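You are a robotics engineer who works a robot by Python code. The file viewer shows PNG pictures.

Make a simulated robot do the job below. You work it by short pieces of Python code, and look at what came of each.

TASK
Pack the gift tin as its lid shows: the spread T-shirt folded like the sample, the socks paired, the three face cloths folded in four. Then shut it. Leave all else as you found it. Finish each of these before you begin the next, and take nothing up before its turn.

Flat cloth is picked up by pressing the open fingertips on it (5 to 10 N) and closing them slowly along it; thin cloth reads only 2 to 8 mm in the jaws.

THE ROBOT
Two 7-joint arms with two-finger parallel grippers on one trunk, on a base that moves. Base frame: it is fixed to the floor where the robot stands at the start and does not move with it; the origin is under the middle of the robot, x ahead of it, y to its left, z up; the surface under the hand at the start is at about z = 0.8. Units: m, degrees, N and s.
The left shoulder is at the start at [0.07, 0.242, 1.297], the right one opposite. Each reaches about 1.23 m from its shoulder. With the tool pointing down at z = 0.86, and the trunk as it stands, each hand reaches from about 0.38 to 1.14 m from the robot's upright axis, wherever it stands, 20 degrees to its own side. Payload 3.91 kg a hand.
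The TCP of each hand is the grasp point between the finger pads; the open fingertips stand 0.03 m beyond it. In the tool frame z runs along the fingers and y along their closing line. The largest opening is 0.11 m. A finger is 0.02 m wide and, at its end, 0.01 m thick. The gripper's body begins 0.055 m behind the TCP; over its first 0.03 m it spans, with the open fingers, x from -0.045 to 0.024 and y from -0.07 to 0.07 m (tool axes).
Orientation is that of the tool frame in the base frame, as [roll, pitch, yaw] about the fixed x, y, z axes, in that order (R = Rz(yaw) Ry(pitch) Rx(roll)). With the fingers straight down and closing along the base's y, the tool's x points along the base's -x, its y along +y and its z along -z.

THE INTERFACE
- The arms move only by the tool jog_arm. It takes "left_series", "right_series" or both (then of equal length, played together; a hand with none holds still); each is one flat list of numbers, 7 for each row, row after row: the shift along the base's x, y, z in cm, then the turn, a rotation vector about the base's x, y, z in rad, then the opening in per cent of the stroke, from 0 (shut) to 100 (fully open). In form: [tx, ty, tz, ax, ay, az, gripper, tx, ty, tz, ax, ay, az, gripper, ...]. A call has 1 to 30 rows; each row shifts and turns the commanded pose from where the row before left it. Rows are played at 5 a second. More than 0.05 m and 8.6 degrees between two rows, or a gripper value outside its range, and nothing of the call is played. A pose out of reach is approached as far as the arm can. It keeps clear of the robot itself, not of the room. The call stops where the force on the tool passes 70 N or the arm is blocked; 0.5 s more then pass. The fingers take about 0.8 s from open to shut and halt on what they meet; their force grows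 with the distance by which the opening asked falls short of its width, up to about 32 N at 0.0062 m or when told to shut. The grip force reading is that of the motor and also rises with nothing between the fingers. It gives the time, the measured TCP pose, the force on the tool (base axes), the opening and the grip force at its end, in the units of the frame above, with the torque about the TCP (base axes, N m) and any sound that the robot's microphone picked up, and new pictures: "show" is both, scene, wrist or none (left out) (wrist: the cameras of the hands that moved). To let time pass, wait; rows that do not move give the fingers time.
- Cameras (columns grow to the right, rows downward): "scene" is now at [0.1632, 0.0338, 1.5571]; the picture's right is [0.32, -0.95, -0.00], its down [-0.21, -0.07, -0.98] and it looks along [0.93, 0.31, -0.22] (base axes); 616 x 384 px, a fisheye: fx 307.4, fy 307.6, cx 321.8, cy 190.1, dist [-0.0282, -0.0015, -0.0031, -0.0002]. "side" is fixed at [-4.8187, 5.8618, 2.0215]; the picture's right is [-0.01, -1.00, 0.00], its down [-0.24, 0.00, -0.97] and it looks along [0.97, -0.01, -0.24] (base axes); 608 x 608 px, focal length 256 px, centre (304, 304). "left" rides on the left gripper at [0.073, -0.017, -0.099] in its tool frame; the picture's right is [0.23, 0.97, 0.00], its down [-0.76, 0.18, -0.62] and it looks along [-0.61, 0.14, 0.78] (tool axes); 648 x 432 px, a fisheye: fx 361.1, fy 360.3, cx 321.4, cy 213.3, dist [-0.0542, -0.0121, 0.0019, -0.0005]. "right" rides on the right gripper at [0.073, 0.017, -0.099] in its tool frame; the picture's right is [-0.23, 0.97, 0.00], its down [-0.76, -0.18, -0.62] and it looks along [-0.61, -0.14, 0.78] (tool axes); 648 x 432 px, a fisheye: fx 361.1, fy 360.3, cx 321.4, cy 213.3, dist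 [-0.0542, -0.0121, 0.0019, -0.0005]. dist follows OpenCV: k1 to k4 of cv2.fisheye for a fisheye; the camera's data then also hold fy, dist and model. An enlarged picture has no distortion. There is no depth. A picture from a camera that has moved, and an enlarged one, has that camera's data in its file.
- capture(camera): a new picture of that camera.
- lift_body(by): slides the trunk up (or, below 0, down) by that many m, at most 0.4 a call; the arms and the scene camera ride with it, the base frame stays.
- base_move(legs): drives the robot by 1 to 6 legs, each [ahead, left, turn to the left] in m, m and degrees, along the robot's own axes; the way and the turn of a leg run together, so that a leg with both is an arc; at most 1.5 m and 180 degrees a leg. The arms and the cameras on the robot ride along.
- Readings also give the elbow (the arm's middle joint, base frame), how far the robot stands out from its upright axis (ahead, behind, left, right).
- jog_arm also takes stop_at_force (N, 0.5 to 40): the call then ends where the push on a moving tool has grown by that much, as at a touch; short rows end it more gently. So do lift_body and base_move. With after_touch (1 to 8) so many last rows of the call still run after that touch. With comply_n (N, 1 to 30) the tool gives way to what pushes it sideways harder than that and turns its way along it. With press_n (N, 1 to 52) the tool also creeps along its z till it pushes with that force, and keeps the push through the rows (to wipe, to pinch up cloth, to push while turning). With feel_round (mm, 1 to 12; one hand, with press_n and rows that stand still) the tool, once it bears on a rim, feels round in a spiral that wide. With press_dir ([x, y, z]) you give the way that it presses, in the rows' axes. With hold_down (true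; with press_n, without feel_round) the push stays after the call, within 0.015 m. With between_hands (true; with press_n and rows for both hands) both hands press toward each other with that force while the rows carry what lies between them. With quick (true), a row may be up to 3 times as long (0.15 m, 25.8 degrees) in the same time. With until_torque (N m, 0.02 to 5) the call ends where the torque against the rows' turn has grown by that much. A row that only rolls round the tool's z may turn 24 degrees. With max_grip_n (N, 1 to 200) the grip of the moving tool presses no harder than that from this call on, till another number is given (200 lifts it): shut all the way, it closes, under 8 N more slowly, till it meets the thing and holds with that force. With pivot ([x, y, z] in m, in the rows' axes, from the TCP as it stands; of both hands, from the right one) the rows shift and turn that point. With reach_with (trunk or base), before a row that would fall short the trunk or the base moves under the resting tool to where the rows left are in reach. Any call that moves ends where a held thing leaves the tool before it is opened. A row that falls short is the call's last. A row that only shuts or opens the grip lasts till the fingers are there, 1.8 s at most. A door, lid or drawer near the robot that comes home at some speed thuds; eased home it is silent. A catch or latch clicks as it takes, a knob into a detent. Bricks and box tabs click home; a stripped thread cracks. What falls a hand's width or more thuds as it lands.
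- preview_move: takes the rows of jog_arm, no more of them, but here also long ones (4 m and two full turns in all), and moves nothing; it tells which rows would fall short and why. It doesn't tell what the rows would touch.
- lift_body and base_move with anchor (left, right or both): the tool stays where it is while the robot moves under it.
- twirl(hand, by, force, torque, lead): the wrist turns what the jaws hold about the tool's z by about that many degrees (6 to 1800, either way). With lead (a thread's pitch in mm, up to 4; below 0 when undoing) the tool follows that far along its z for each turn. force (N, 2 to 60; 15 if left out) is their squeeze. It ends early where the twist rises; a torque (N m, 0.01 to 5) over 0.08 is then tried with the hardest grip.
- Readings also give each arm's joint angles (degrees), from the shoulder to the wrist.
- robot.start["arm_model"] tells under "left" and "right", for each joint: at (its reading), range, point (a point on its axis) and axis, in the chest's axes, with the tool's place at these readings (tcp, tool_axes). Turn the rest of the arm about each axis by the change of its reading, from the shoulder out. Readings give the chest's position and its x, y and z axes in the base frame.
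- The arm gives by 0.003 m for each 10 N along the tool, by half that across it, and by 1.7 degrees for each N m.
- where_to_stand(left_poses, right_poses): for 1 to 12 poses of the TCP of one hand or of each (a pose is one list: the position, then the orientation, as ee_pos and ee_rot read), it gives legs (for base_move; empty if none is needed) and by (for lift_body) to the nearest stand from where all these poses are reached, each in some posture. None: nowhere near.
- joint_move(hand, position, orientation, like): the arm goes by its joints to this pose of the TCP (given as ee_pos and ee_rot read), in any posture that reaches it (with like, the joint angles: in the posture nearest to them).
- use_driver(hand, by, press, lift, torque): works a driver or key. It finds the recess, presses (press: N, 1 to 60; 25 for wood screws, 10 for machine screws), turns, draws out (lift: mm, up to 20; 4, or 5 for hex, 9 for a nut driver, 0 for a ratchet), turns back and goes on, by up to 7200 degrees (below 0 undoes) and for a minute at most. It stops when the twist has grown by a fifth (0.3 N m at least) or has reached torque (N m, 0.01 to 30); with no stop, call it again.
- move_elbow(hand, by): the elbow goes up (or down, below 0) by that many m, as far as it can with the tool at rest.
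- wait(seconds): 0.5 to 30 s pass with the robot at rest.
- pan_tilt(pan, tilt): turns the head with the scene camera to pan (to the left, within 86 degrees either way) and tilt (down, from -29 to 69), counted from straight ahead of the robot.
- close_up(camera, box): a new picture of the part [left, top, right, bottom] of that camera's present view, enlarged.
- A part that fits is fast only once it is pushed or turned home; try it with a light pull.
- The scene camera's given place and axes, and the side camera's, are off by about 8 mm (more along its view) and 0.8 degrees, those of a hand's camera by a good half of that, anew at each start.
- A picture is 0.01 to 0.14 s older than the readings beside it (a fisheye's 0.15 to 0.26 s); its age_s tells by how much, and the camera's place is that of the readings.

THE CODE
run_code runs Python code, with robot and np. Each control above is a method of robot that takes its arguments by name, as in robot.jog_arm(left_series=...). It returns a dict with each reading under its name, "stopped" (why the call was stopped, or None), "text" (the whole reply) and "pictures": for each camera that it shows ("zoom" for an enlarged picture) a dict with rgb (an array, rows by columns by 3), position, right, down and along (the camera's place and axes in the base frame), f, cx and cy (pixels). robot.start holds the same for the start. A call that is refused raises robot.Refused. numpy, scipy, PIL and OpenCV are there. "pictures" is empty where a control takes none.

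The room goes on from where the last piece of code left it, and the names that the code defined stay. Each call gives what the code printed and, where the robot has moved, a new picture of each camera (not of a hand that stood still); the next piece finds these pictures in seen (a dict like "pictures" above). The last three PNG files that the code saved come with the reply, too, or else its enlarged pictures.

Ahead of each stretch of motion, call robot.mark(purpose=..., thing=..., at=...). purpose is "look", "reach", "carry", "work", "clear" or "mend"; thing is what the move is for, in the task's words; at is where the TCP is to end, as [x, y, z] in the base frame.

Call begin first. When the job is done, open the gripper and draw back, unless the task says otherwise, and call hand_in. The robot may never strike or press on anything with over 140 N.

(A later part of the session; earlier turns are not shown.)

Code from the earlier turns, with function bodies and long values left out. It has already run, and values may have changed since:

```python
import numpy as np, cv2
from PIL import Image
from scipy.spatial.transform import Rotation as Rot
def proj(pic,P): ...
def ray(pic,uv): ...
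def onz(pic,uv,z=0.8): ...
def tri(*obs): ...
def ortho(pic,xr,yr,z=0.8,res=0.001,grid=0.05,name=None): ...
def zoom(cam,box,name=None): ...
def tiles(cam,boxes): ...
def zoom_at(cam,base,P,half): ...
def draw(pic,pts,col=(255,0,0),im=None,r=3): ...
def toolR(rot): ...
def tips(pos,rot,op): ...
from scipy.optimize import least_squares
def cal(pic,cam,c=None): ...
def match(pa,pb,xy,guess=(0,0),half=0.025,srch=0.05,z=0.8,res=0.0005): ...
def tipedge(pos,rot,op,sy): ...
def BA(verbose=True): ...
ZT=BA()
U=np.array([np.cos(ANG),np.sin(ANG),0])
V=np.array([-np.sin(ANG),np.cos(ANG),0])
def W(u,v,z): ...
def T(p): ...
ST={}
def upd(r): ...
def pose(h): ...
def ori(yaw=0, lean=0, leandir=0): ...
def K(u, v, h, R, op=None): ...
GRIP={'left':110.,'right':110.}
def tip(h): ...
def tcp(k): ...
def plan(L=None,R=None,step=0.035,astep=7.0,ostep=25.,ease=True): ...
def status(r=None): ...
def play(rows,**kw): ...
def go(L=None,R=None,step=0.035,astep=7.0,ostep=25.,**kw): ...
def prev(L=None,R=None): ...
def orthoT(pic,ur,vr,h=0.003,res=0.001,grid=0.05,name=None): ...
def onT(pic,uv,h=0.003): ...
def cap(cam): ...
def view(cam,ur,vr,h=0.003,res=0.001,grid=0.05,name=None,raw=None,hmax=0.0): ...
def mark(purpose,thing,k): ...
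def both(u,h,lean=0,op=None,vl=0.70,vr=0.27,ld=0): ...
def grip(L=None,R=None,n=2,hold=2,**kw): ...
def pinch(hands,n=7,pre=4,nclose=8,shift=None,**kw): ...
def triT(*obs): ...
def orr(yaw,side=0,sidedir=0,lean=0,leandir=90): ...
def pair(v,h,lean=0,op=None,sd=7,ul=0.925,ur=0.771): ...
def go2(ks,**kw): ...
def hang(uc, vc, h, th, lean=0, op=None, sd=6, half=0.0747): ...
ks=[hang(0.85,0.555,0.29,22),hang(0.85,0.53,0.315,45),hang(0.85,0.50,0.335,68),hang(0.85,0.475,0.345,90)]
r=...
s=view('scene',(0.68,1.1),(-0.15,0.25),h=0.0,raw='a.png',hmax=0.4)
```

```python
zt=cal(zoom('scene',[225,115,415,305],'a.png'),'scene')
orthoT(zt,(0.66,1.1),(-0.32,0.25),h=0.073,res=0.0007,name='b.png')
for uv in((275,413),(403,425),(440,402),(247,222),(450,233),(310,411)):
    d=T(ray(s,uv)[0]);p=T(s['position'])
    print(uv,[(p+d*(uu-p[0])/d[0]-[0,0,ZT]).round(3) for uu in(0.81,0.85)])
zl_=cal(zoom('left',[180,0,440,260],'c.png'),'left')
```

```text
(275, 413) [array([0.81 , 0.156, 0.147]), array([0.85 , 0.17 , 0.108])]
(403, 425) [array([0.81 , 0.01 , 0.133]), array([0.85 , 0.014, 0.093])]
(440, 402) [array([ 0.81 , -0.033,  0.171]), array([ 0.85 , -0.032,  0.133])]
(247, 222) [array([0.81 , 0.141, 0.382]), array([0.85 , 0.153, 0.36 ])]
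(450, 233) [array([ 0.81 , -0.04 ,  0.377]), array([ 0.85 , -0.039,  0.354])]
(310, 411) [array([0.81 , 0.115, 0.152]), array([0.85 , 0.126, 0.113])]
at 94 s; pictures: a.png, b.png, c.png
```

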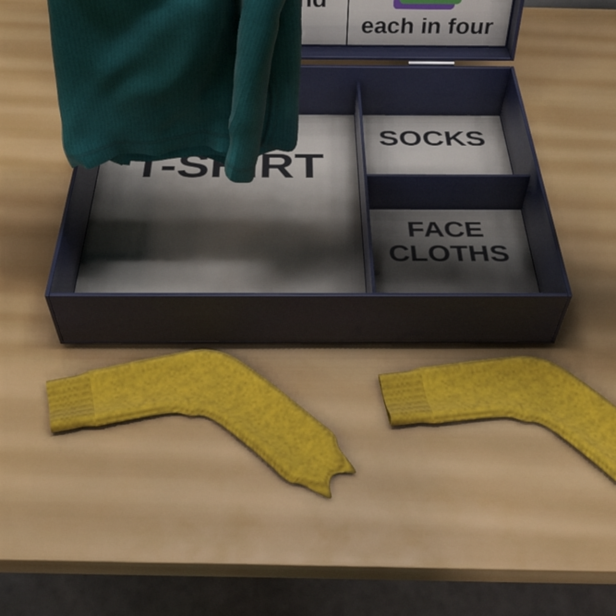

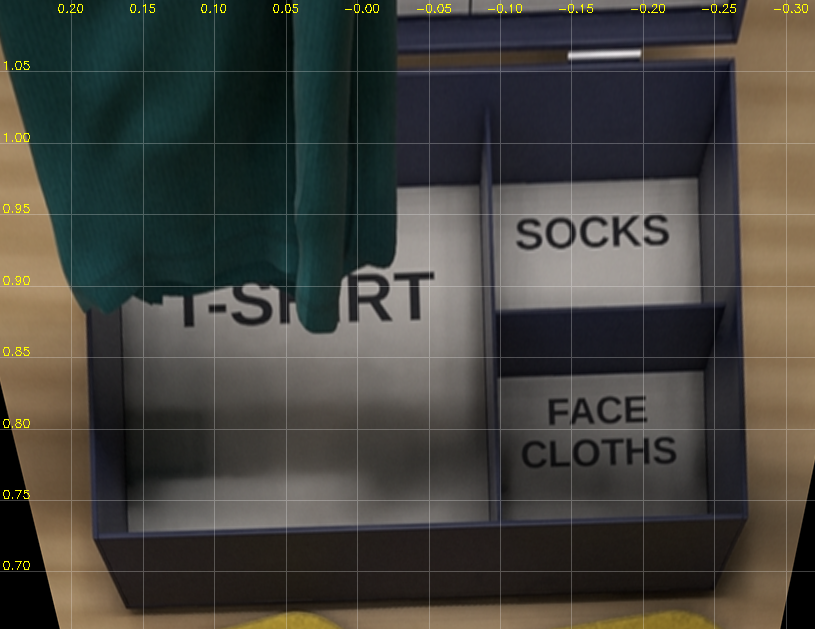

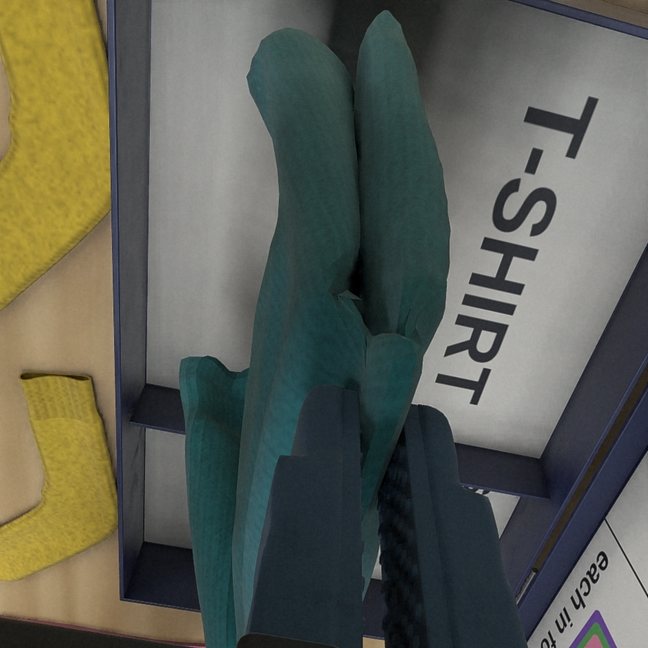

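```python
def tin(u,h,lean=0,op=None,half=0.0755): return hang(u,0.047+0.035*(u-0.88),h,92,lean,op,half=half)
ks=[tin(0.95,0.325),tin(1.008,0.28),tin(1.013,0.252),tin(0.993,0.224),tin(0.955,0.193),tin(0.91,0.152)]
prev(L=[k[0] for k in ks],R=[k[1] for k in ks])
r=go2(ks,step=[0.022,0.016,0.01,0.012,0.015,0.016])
status(r)
s=view('scene',(0.68,1.1),(-0.15,0.25),h=0.0,raw='a.png',hmax=0.2)
```

```text
every row is in reach
left tip [0.9066 0.1219 0.1519] F [0.2, -1.1, -0.2] op 0.007 g 18.6 q [79.0, 42.0, -87.6, 98.3, 83.9, -80.9, -32.4] elb [0.58 0.54 1.22]
right tip [ 0.9128 -0.0289  0.1516] F [-0.1, 0.8, 0.1] op 0.0053 g 32.2 q [78.2, 26.8, -86.5, 92.4, -98.5, 82.6, -26.2] elb [ 0.66 -0.49  1.2 ]
stopped None clock 99.2 ["left joints allow a turn about the tool's z of: [130.0, -200.0]", "right joints allow a turn about the tool's z of: [200.0, -140.0]"]
at 99 s; pictures: scene, right, left, side, a.png
```

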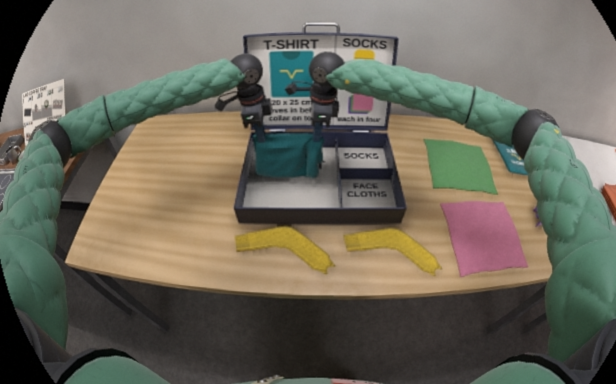

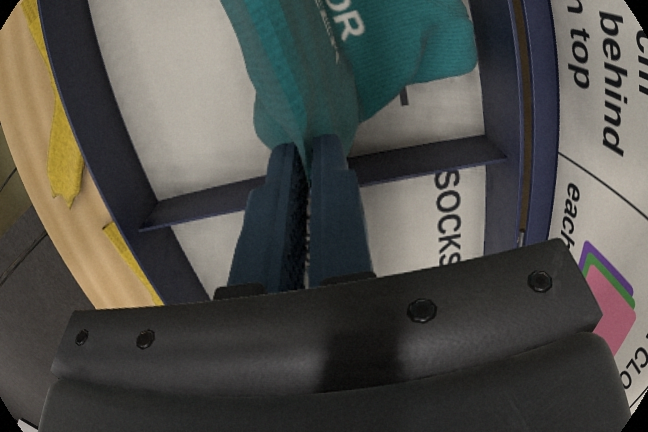

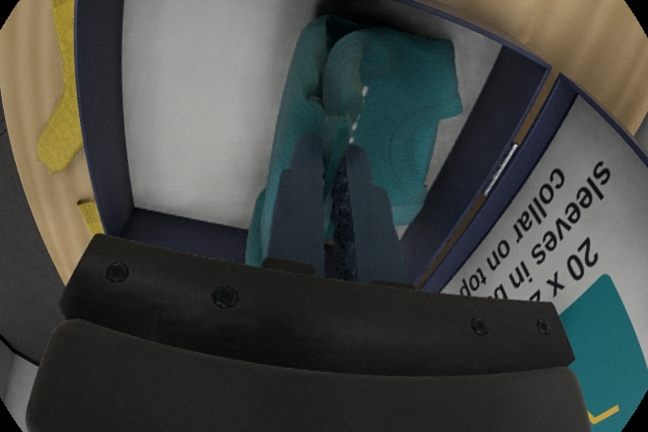

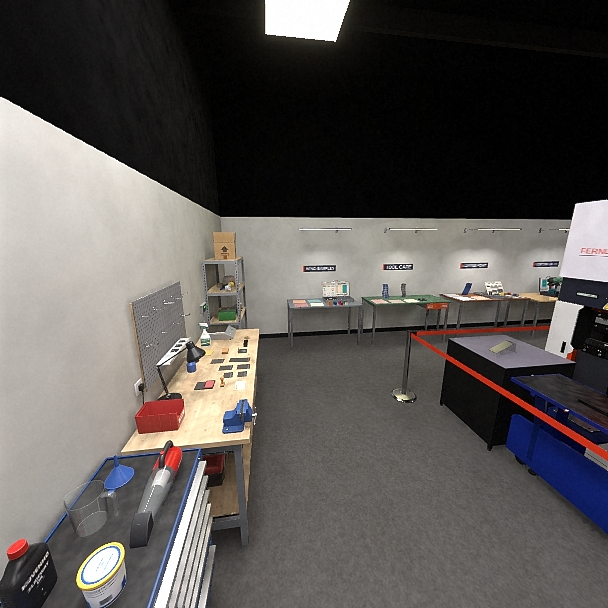

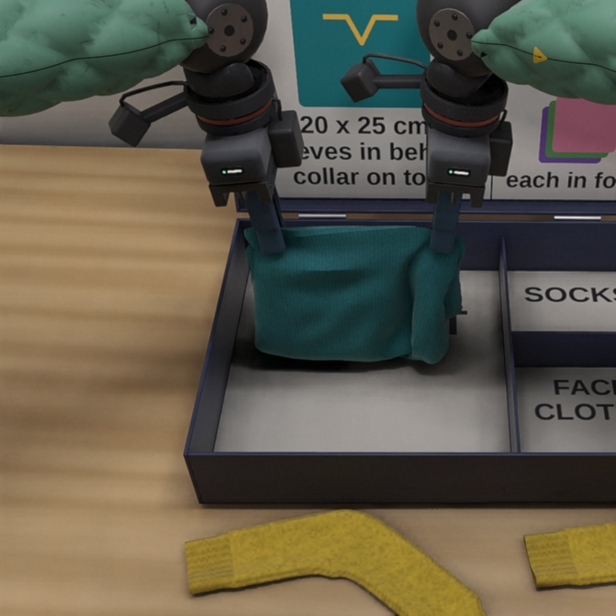

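```python
ks=[tin(0.855,0.10,2),tin(0.805,0.055,6),tin(0.778,0.028,9)]
r=go2(ks,step=[0.018,0.016,0.011])
status(r)
s=view('scene',(0.68,1.1),(-0.15,0.25),h=0.02,raw='a.png',hmax=0.1,name='b.png')
```

```text
left tip [0.7753 0.1181 0.0278] F [0.2, -1.0, 0.6] op 0.007 g 18.4 q [69.6, 48.6, -94.2, 115.4, 62.0, -69.9, -17.6] elb [0.52 0.58 1.16]
right tip [ 0.7802 -0.0331  0.0281] F [0.1, 1.2, 1.1] op 0.0053 g 32.1 q [70.1, 31.8, -94.4, 109.7, -119.1, 74.6, -10.4] elb [ 0.62 -0.54  1.14]
stopped None clock 103.5 ["left joints allow a turn about the tool's z of: [160.0, -240.0]", "right joints allow a turn about the tool's z of: [220.0, -170.0]"]
at 103 s; pictures: scene, right, left, side, a.png, b.png
```

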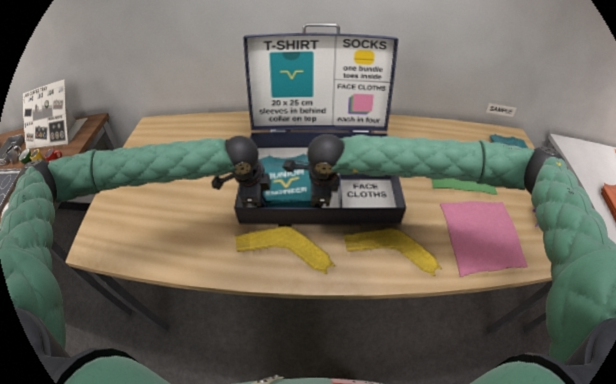

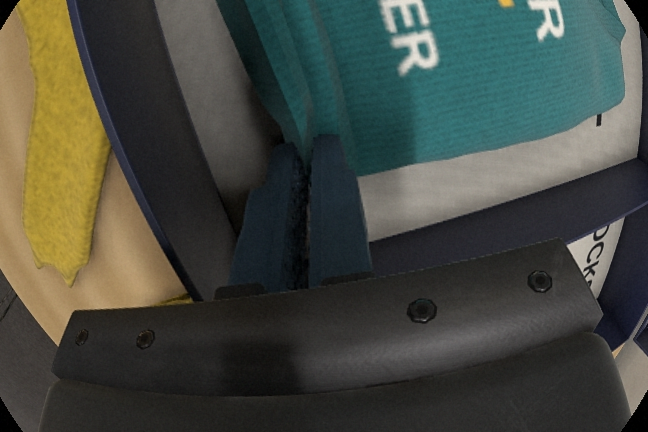

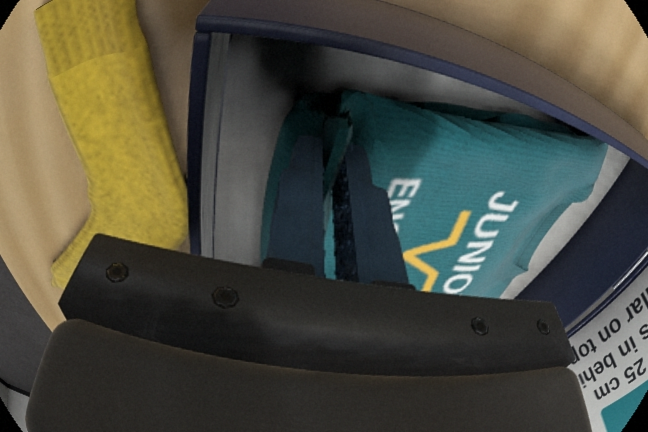

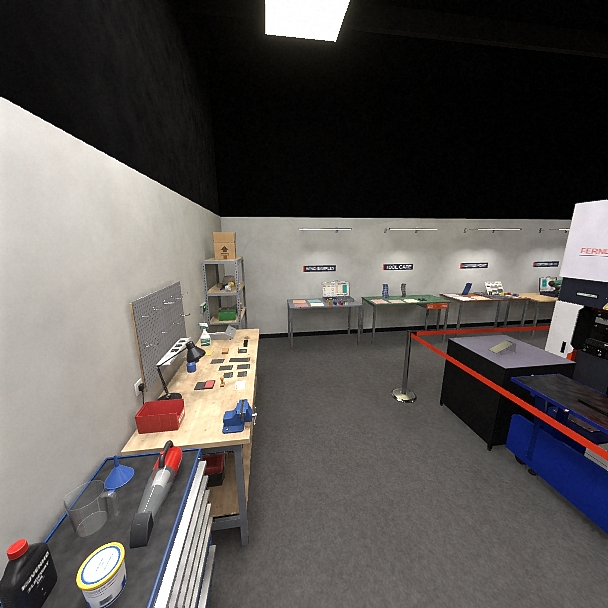

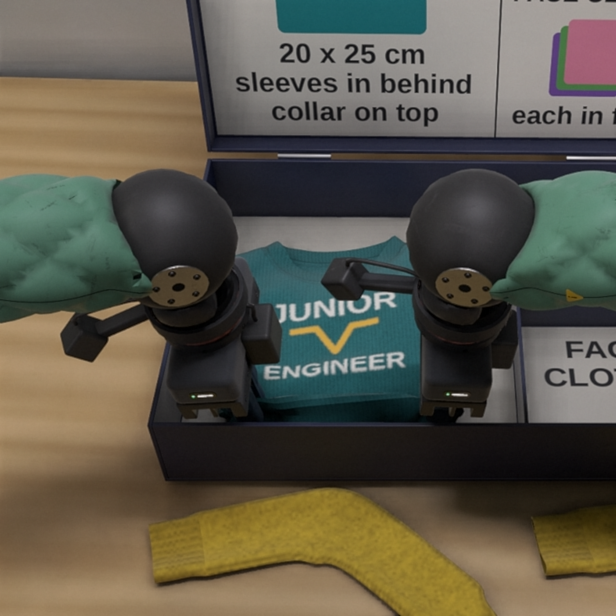

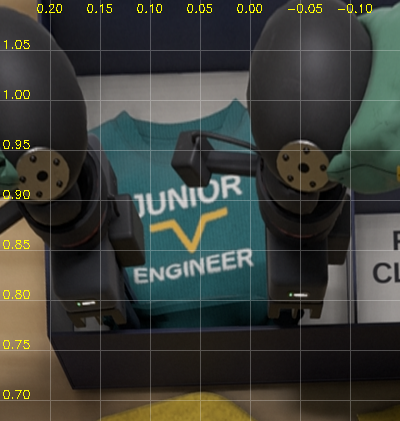

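```python
mark('clear','T-shirt',tin(0.77,0.13)[0])
r=go2([tin(0.773,0.03,4,op=20),tin(0.766,0.048,0,op=20),tin(0.764,0.075,0,op=20),tin(0.764,0.125,0,op=24)],step=[0.006,0.01,0.016,0.025],ostep=7)
status(r)
s=view('scene',(0.68,1.1),(-0.15,0.25),h=0.02,raw='a.png',hmax=0.1)
o1=orthoT(cap('left'),(0.7,1.08),(-0.12,0.22),h=0.02,res=0.0006);o2=orthoT(cap('right'),(0.7,1.08),(-0.12,0.22),h=0.02,res=0.0006)
Image.fromarray(np.hstack([o1,o2])).save('b.png')
```

```text
left tip [0.7622 0.1186 0.1252] F [-0.1, -0.2, -0.2] op 0.0232 g 0.1 q [76.0, 49.5, -90.4, 117.6, 78.0, -78.7, -19.7] elb [0.53 0.59 1.21]
right tip [ 0.7672 -0.0329  0.1249] F [-0.3, -0.1, 0.0] op 0.0243 g 0.0 q [75.6, 32.4, -89.8, 111.9, -103.9, 81.4, -12.0] elb [ 0.63 -0.54  1.18]
stopped None clock 106.0 ["left joints allow a turn about the tool's z of: [150.0, -190.0]", "right joints allow a turn about the tool's z of: [190.0, -160.0]"]
at 106 s; pictures: scene, right, left, side, a.png, b.png
```

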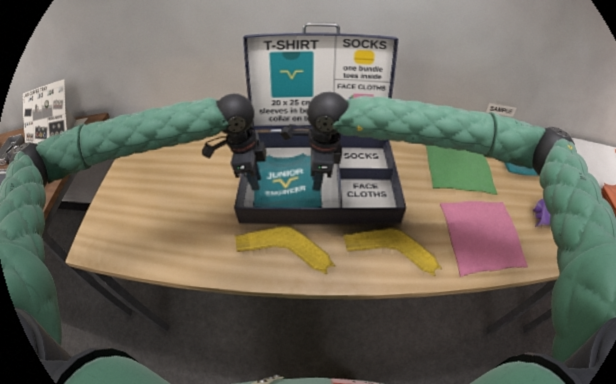

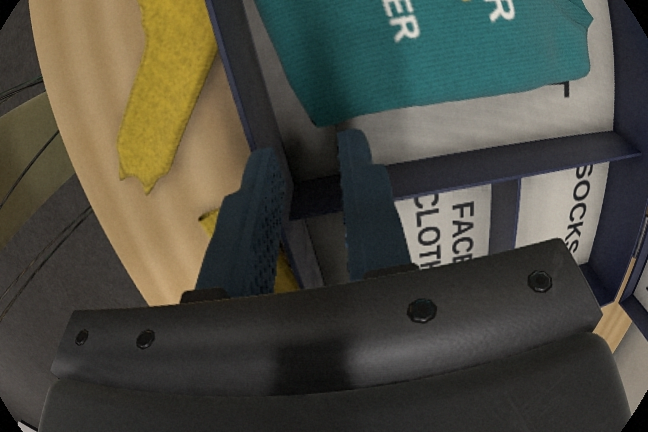

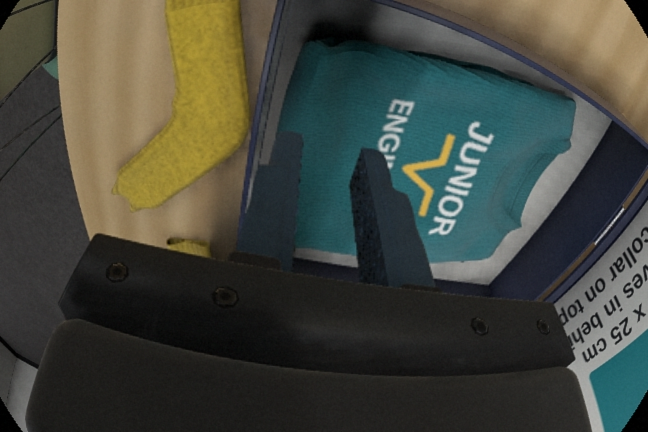

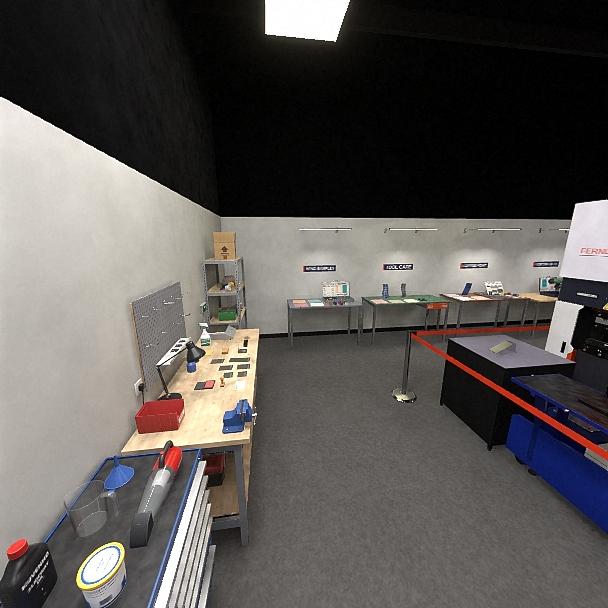

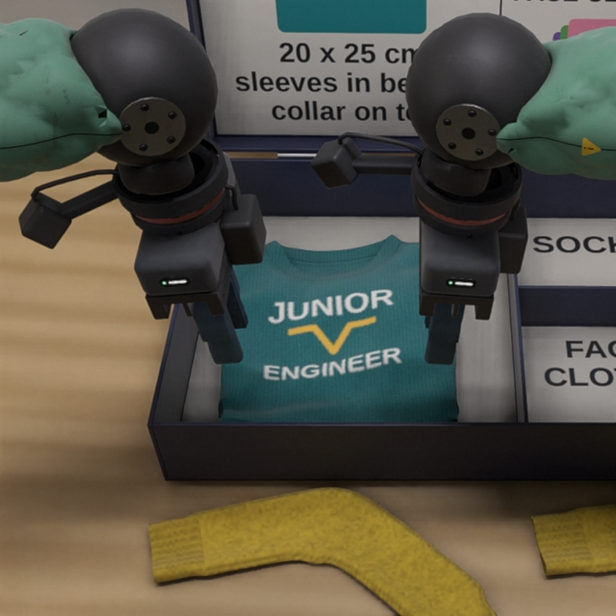

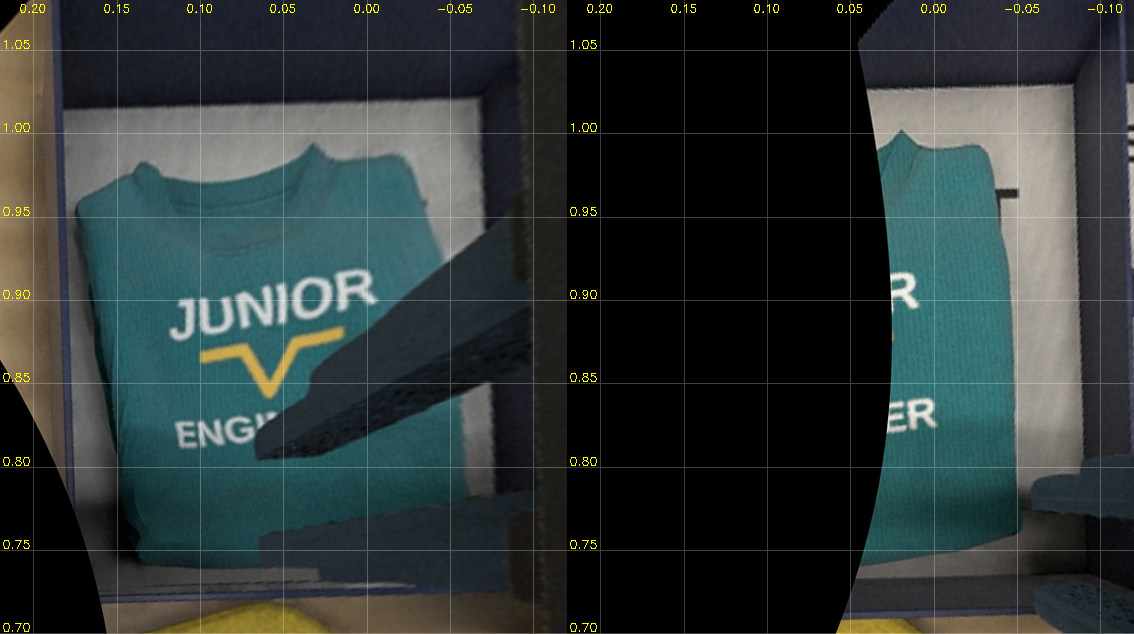

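```python
lc=cap('left');zl_=zoom_at('left',lc,W(0.87,0.05,ZT+0.03),170);zl_=cal(zl_,'left')
def height(pa,pb,uv,half=0.015,hs=np.arange(0,0.07,0.002)):
    out=[]
    for h in hs:
        P=onT(pa,uv,h)[0];A=orthoT(pa,(P[0]-half,P[0]+half),(P[1]-half,P[1]+half),h,0.0005,0);B=orthoT(pb,(P[0]-half-0.004,P[0]+half+0.004),(P[1]-half-0.004,P[1]+half+0.004),h,0.0005,0)
        m=cv2.matchTemplate(B,A,cv2.TM_CCOEFF_NORMED);_,v,_,l=cv2.minMaxLoc(m);out.append((v-0.01*np.hypot(l[0]-8,l[1]-8),h,P))
    v,h,P=max(out,key=lambda x:x[0]);return P.round(3),round(v,2)
for uv in((333,345),(275,312),(385,298),(272,372),(272,245),(392,240),(300,335)): print(uv,height(s,zl_,uv))
Image.fromarray(zl_['rgb']).save('a.png')
sA=view('scene',(0.55,0.75),(-0.12,0.22),h=0.005,res=0.0004,name='b.png');sB=view('scene',(0.55,0.75),(-0.42,-0.08),h=0.005,res=0.0004,name='c.png')
```

```text
(333, 345) (array([0.852, 0.06 , 0.026]), np.float64(0.86))
(275, 312) (array([0.888, 0.114, 0.028]), np.float64(0.83))
(385, 298) (array([0.899, 0.017, 0.038]), np.float64(0.82))
(272, 372) (array([0.821, 0.108, 0.024]), np.float64(0.81))
(272, 245) (array([0.972, 0.127, 0.03 ]), np.float64(0.54))
(392, 240) (array([1.012, 0.018, 0.004]), np.float64(0.71))
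(300, 335) (array([0.863, 0.089, 0.026]), np.float64(0.86))
at 106 s; pictures: a.png, b.png, c.png
```

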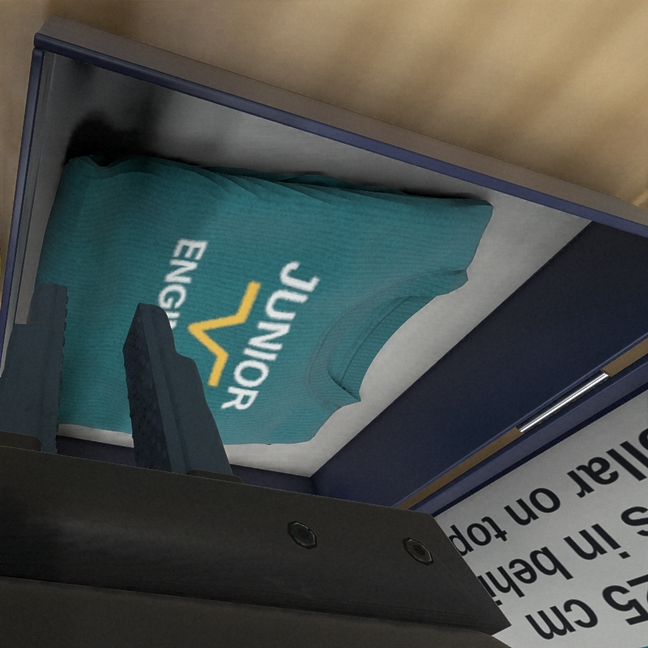

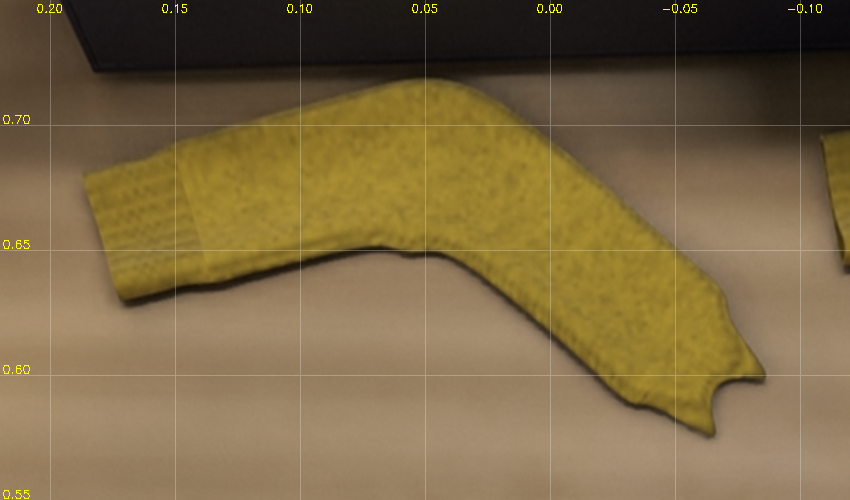

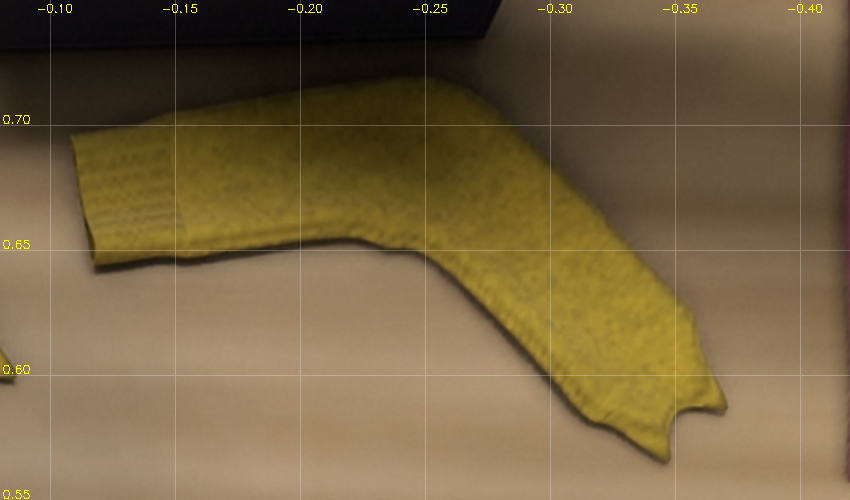

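```python
from scipy.spatial import cKDTree
def boxpts(x,y,z,d=0.008):
    g=[np.linspace(a,b,max(2,int(np.ceil((b-a)/d))+1)) for a,b in(x,y,z)]
    P=np.array(np.meshgrid(*g,indexing='ij')).reshape(3,-1).T
    m=np.zeros(len(P),bool)
    for i,(a,b) in enumerate((x,y,z)): m|=np.isclose(P[:,i],a)|np.isclose(P[:,i],b)
    return P[m]
def sph(c,r,n=150):
    i=np.arange(n)+0.5;ph=np.arccos(1-2*i/n);th=np.pi*(1+5**0.5)*i
    return np.array(c)+r*np.c_[np.cos(th)*np.sin(ph),np.sin(th)*np.sin(ph),np.cos(ph)]
def handpts(h,op):
    s=-1 if h=='left' else 1;o=op/2000
    B=np.vstack([boxpts((-0.024,0.024),(-0.068,0.068),(-0.115,-0.055)),boxpts((-0.046,-0.024),(-0.03,0.03),(-0.11,-0.055)),sph((0,0,-0.14),0.042),sph((0,0,-0.19),0.05),sph((0.08,s*0.018,-0.11),0.026)])
    F=np.vstack([boxpts((-0.01,0.01),tuple(sorted((k*o,k*(o+w)))),z,0.005) for k in(-1,1) for w,z in((0.01,(0.008,0.03)),(0.015,(-0.055,0.008)))])
    return B,F
TA=np.radians(1.8);T0=np.array([0.7225,0.184])   # tin: front left outer corner, in table coords
def totin(P):
    d=P[...,:2]-T0;return np.stack([d[...,0]*np.cos(TA)+d[...,1]*np.sin(TA),-d[...,0]*np.sin(TA)+d[...,1]*np.cos(TA),P[...,2]],-1)
def fromtin(a,b): return T0+np.array([a*np.cos(TA)-b*np.sin(TA),a*np.sin(TA)+b*np.cos(TA)])
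WALLS=[((0,0.004),(-0.457,0),0.074),((0.316,0.32),(-0.457,0),0.074),((0,0.32),(-0.004,0),0.074),((0,0.32),(-0.457,-0.453),0.074),((0,0.32),(-0.285,-0.281),0.058),((0.168,0.172),(-0.457,-0.281),0.058)]
def envd(P,lid=True):
    Q=T(P);Q[:,2]-=ZT;Q=totin(Q);best=1
    for a,b,hh in WALLS:
        d=np.linalg.norm(np.maximum(0,np.maximum(np.array([a[0],b[0],0])-Q,Q-np.array([a[1],b[1],hh]))),axis=1).min();best=min(best,d)
    if lid:
        e=np.array([np.sin(np.radians(12)),0,np.cos(np.radians(12))]);n=np.array([e[2],0,-e[0]]);D=Q-np.array([0.323,0,0.078])
        Lq=np.c_[D@n,D[:,1],D@e];best=min(best,np.linalg.norm(np.maximum(0,np.maximum(np.array([0,-0.457,0])-Lq,Lq-np.array([0.025,0,0.32]))),axis=1).min())
    return best
def check(rows,lid=True):
    N=len(next(iter(rows.values())));cur={h:list(pose(h))+[GRIP[h]] for h in('left','right')};hh=[];en=[];tb=[]
    for i in range(N):
        pts={}
        for h in cur:
            if h in rows:
                x=rows[h][i];cur[h]=[cur[h][0]+x[:3]/100,Rot.from_rotvec(x[3:6])*cur[h][1],x[6]*1.1]
            B,F=handpts(h,cur[h][2]);pts[h]=(cur[h][1].apply(B)+cur[h][0],cur[h][1].apply(F)+cur[h][0])
        A={h:np.vstack(p) for h,p in pts.items()}
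        hh.append(cKDTree(A['left']).query(A['right'])[0].min());en.append(min(envd(A[h],lid) for h in rows));tb.append(min(pts[h][0][:,2].min() for h in rows)-ZT)
    print('clear: hands %.3f (row %d), tin %.3f (row %d), body over table %.3f, rows %d'%(min(hh),np.argmin(hh),min(en),np.argmin(en),min(tb),N))
    return min(hh),min(en),min(tb)
def go(L=None,R=None,step=0.035,astep=7.0,ostep=25.,lid=True,dry=False,lim=(0.006,0.004,0.008),**kw):
    rows=plan(L,R,step,astep,ostep);c=check(rows,lid)
    if dry: return None
    if any(a<b for a,b in zip(c,lim)): raise RuntimeError('too close')
    return play(rows,**kw)
def maskpts(pic,ur,vr,fn,h=0.005,res=0.001):
    im=orthoT(pic,ur,vr,h,res,0);hsv=cv2.cvtColor(im,cv2.COLOR_RGB2HSV);m=fn(hsv).astype(np.uint8)
    m=cv2.morphologyEx(m,cv2.MORPH_OPEN,np.ones((2,2),np.uint8));cs,_=cv2.findContours(m,cv2.RETR_EXTERNAL,cv2.CHAIN_APPROX_NONE);c=max(cs,key=cv2.contourArea)[:,0,:]
    return np.c_[ur[1]-c[:,1]*res,vr[1]-c[:,0]*res]
yel=lambda s:(s[...,0]>18)&(s[...,0]<35)&(s[...,1]>150)&(s[...,2]>45)
cA=maskpts(sA,(0.55,0.73),(-0.1,0.2),yel);cB=maskpts(sB,(0.55,0.73),(-0.40,-0.095),yel)
tr=cKDTree(cA)
def xf(p,P): c,s_=np.cos(p[0]),np.sin(p[0]);return (np.array(P)-cB.mean(0))@np.array([[c,s_],[-s_,c]])+p[1:]
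so=least_squares(lambda p:tr.query(xf(p,cB))[0],np.r_[0.12,cA.mean(0)],loss='soft_l1',f_scale=0.002);PB=so.x
print(np.degrees(PB[0]),PB[1:],np.mean(tr.query(xf(PB,cB))[0]))
print(xf(PB,[[0.675,-0.157],[0.620,-0.315]]))
kl=K(0.6735,-0.143,0.04,ori(6),32);kr=K(0.610,-0.325,0.04,ori(-46),32)
L_=[K(0.745,0.075,0.14,ori(-72),28),K(0.69,-0.09,0.11,ori(-10),32),kl];R_=[K(0.70,-0.17,0.14,ori(-70),28),K(0.625,-0.30,0.10,ori(-48),32),kr]
go(L=L_,R=R_,dry=True);prev(L=L_,R=R_)
```

```text
6.082245384335929 [0.65341256 0.05264228] 0.0010749984849047123
[[ 0.66513508  0.13650221]
 [ 0.62718573 -0.02643595]]
clear: hands 0.039 (row 17), tin 0.041 (row 15), body over table 0.125, rows 18
every row is in reach
at 106 s; pictures: scene, side
```

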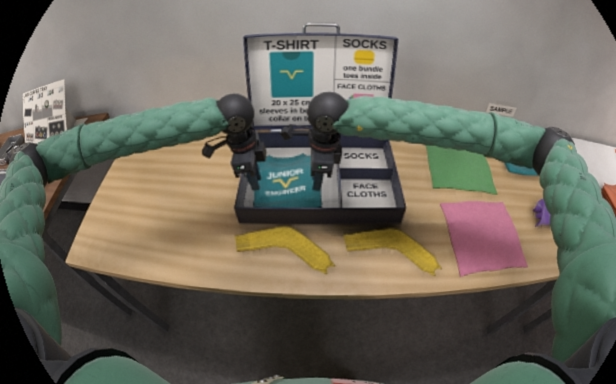

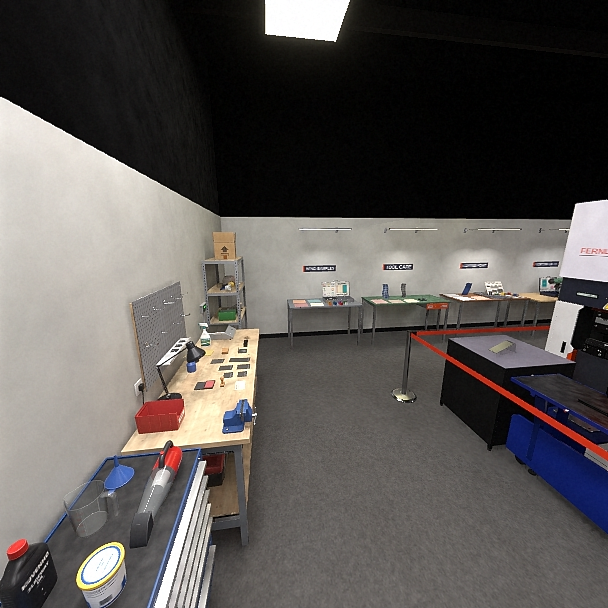

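```python
mark('reach','socks',kl)
r=go(L=L_,R=R_,step=[0.035,0.035,0.025]);status(r)
def handviews(ur,vr,h=0.005,res=0.0005,name='b.png',hands=('left','right'),stack='v',marks=()):
    ims=[]
    for hd in hands:
        im=orthoT(cap(hd),ur,vr,h=h,res=res)
        for m in marks: cv2.circle(im,(int((vr[1]-m[1])/res),int((ur[1]-m[0])/res)),4,(255,0,0),1)
        ims.append(im)
    Image.fromarray(np.vstack(ims) if stack=='v' else np.hstack(ims)).save(name)
handviews((0.55,0.75),(-0.42,-0.05),marks=cB[::12])
```

```text
clear: hands 0.039 (row 18), tin 0.040 (row 15), body over table 0.125, rows 19
left tip [ 0.6734 -0.1434  0.0401] F [0.1, -0.4, 0.1] op 0.0323 g 0.1 q [64.8, 20.9, -90.0, 111.8, 64.4, -90.2, 96.2] elb [0.64 0.36 1.08]
right tip [ 0.6094 -0.3249  0.0395] F [0.4, 0.2, 0.2] op 0.0303 g 0.0 q [70.8, 65.6, -100.7, 132.2, -116.0, 75.4, -62.8] elb [ 0.41 -0.76  1.21]
stopped None clock 110.9 ["left joints allow a turn about the tool's z of: [270.0, -90.0]", "right joints allow a turn about the tool's z of: [240.0, -110.0]"]
at 111 s; pictures: scene, right, left, side, b.png
```

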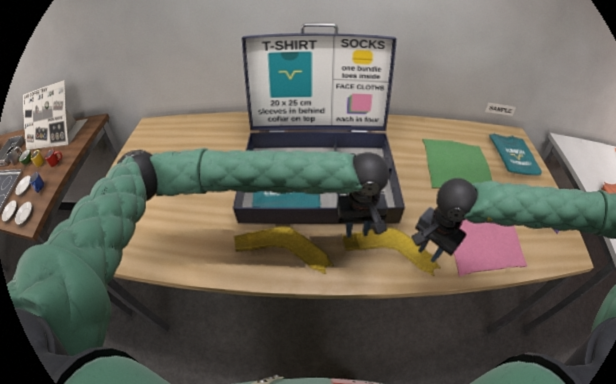

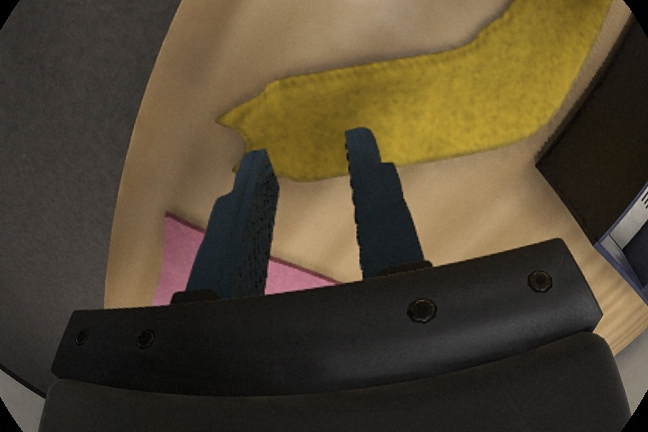

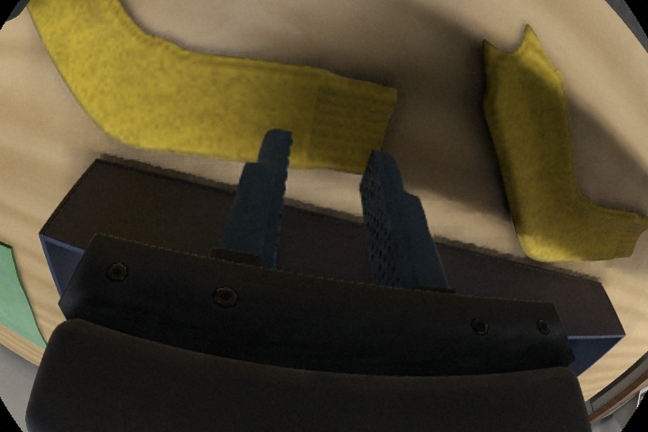

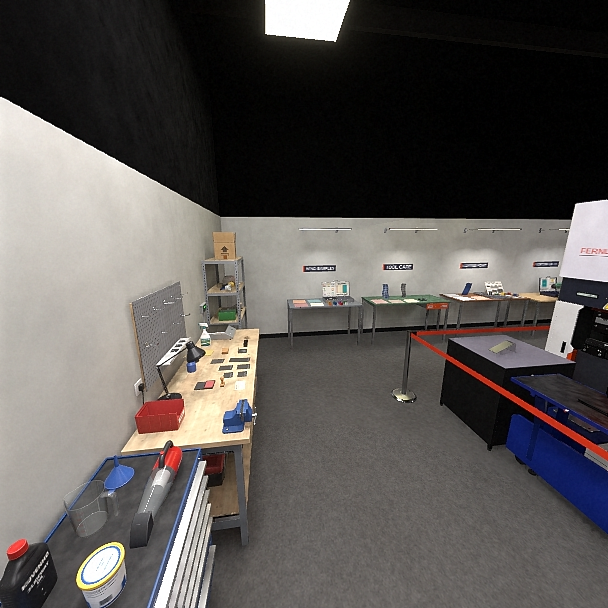

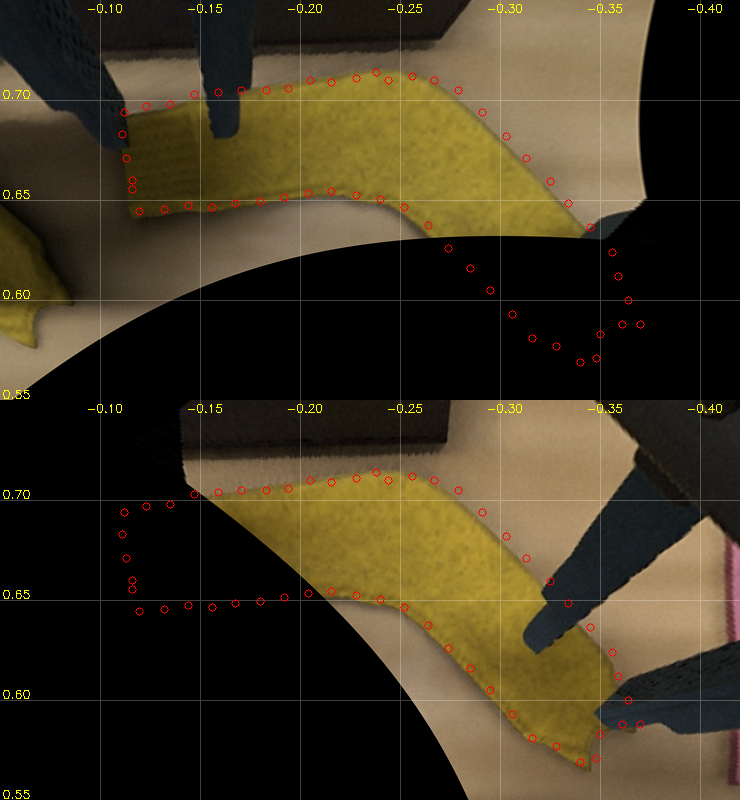

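```python
def dirv(yaw): a=np.radians(yaw);return -np.sin(a)*U+np.cos(a)*V
def pinch(hands,n=7,pre=4,nclose=7,shift=None,last=9,**kw):
    rows={}
    for h in hands:
        o=GRIP[h];seq=list(np.linspace(o,last,nclose)[1:])+[0]
        a=np.array([[0]*6+[o/1.1]]*pre+[[0]*6+[x/1.1] for x in seq]+[[0]*7],float)
        if shift is not None:
            sh=shift[h] if isinstance(shift,dict) else shift
            a[pre:pre+nclose,:3]=np.array(sh)*100/nclose
        rows[h]=a
    r=play(rows,press_n=n,**kw);status(r);return r
r=go(L=[K(0.671,-0.143,0.009,ori(6),32)],R=[K(0.608,-0.323,0.009,ori(-46),32)],step=0.018)
r=pinch(['left','right'],shift={'left':-dirv(6)*0.012,'right':dirv(-46)*0.012})
```

```text
clear: hands 0.037 (row 3), tin 0.024 (row 3), body over table 0.094, rows 4
left tip [ 6.718e-01 -1.545e-01  4.000e-04] F [-0.1, 1.6, 6.9] op 0.0037 g 21.9 q [62.6, 19.5, -91.7, 108.7, 61.9, -88.0, 95.9] elb [0.63 0.35 1.06]
right tip [ 0.617  -0.3149  0.0007] F [-1.7, -1.3, 7.1] op 0.003 g 29.3 q [67.7, 63.0, -101.2, 128.7, -118.3, 72.9, -62.5] elb [ 0.43 -0.75  1.19]
stopped None clock 114.7 ["left joints allow a turn about the tool's z of: [280.0, -100.0]", "right joints allow a turn about the tool's z of: [240.0, -110.0]"]
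at 115 s; pictures: scene, right, left, side
```

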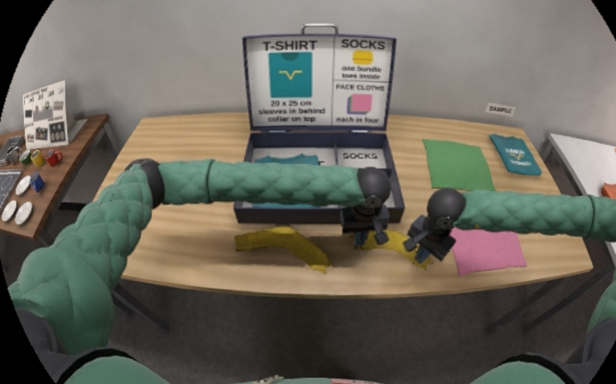

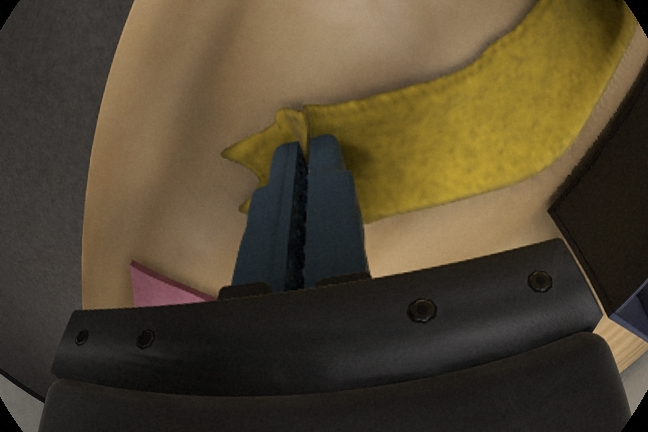

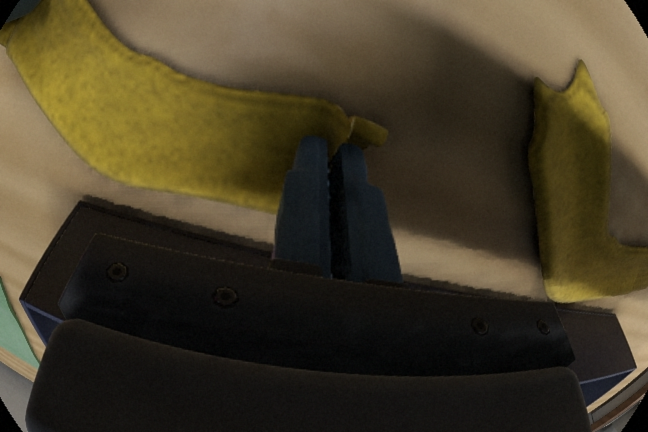

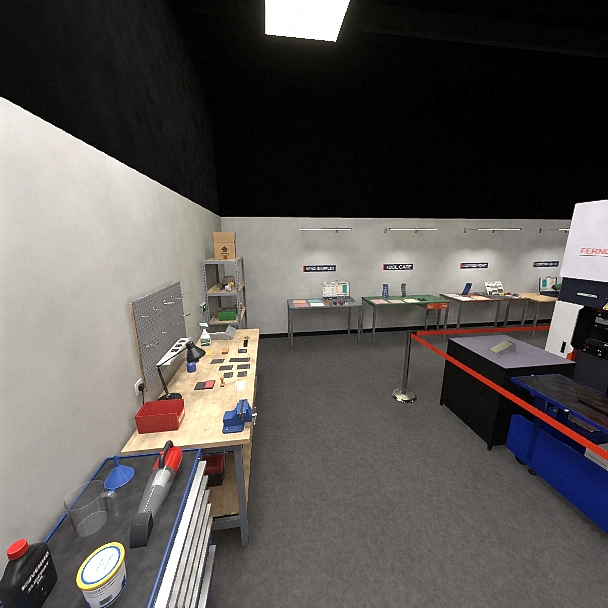

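```python
pl,pr=xf(PB,[tip('left')[:2],tip('right')[:2]]);print(pl,pr)
mark('carry','socks',K(*pl,0.008,ori(12)))
L_=[K(0.668,-0.145,0.045,ori(6)),K(0.664,-0.08,0.075,ori(8)),K(pl[0]+0.012,pl[1]-0.02,0.072,ori(12)),K(pl[0]+0.018,pl[1],0.06,ori(12))]
R_=[K(0.613,-0.306,0.045,ori(-46)),K(0.614,-0.243,0.075,ori(-44)),K(pr[0]+0.012,pr[1]-0.02,0.072,ori(-40)),K(pr[0]+0.018,pr[1],0.06,ori(-40))]
r=go(L=L_,R=R_,step=[0.018,0.025,0.03,0.015]);status(r)
s=view('scene',(0.55,0.75),(-0.12,0.22),h=0.005,raw='a.png',hmax=0.08)
```

```text
[0.66170232 0.13860391] [ 0.62416855 -0.02663277]
clear: hands 0.016 (row 15), tin 0.025 (row 0), body over table 0.095, rows 16
left tip [0.6799 0.1379 0.0571] F [0.1, -0.3, 0.0] op 0.0037 g 21.1 q [64.3, 51.5, -87.3, 124.5, 66.3, -84.8, 85.1] elb [0.49 0.6  1.15]
right tip [ 0.6424 -0.0266  0.0579] F [0.1, -0.3, 0.2] op 0.003 g 30.1 q [71.0, 30.4, -96.5, 121.8, -113.3, 85.3, -46.0] elb [ 0.63 -0.53  1.14]
stopped None clock 119.4 ["left joints allow a turn about the tool's z of: [260.0, -90.0]", "right joints allow a turn about the tool's z of: [240.0, -130.0]"]
at 120 s; pictures: scene, right, left, side, a.png
```

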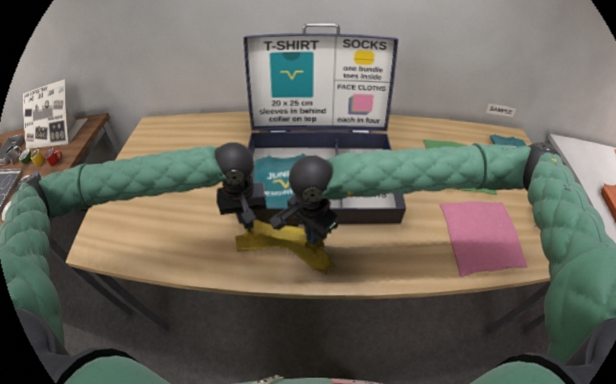

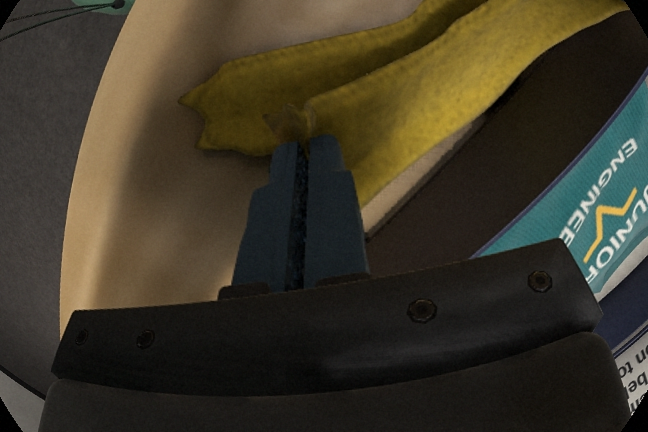

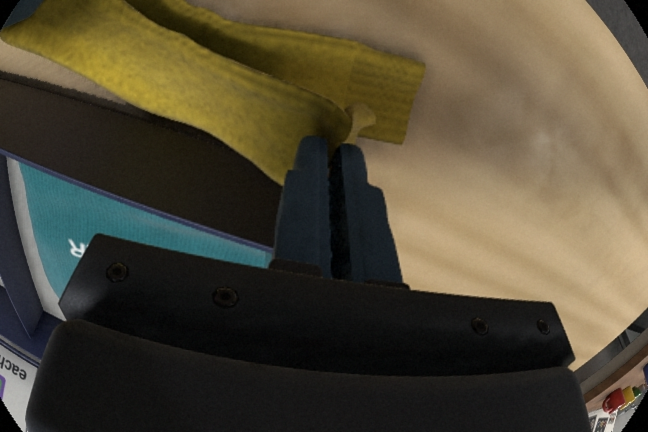

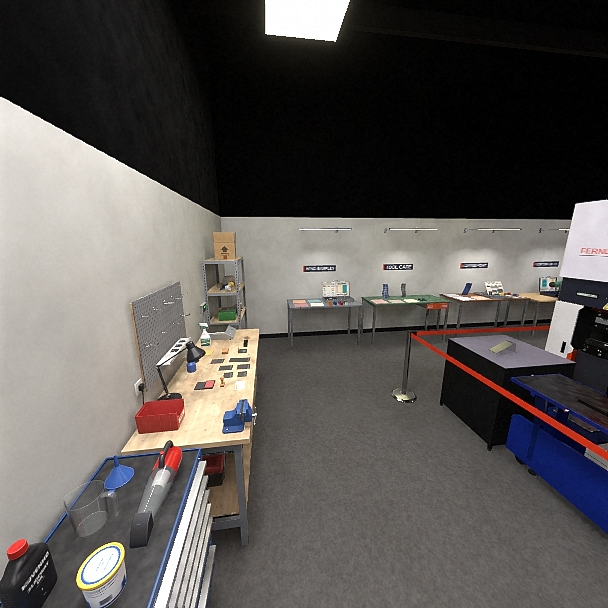

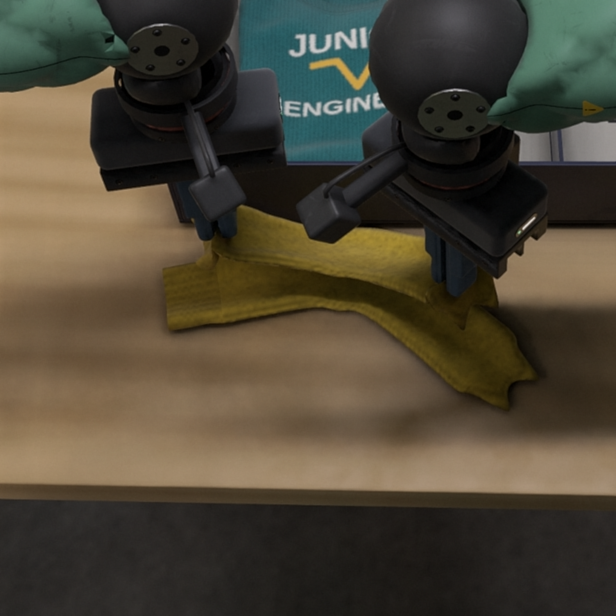

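```python
r=go(L=[K(pl[0]+0.017,pl[1],0.035,ori(12)),K(pl[0]+0.005,pl[1],0.017,ori(12)),K(pl[0]-0.001,pl[1],0.009,ori(12))],
     R=[K(pr[0]+0.017,pr[1],0.035,ori(-40)),K(pr[0]+0.005,pr[1],0.017,ori(-40)),K(pr[0]-0.001,pr[1],0.009,ori(-40))],step=0.01);status(r)
s=view('scene',(0.55,0.75),(-0.12,0.22),h=0.005,raw='a.png',hmax=0.08)
handviews((0.55,0.75),(-0.12,0.22),h=0.008,marks=cA[::12])
```

```text
clear: hands 0.015 (row 0), tin 0.024 (row 6), body over table 0.094, rows 7
left tip [0.6606 0.1385 0.0092] F [0.2, -0.1, 0.3] op 0.0037 g 21.0 q [61.1, 51.7, -89.8, 123.9, 62.0, -81.2, 85.7] elb [0.48 0.6  1.13]
right tip [ 0.6232 -0.0263  0.0087] F [0.2, 0.1, 0.5] op 0.003 g 29.7 q [67.6, 30.0, -99.2, 121.0, -118.1, 83.2, -45.1] elb [ 0.62 -0.52  1.11]
stopped None clock 121.6 ["left joints allow a turn about the tool's z of: [270.0, -90.0]", "right joints allow a turn about the tool's z of: [240.0, -140.0]"]
at 122 s; pictures: scene, right, left, side, a.png, b.png
```

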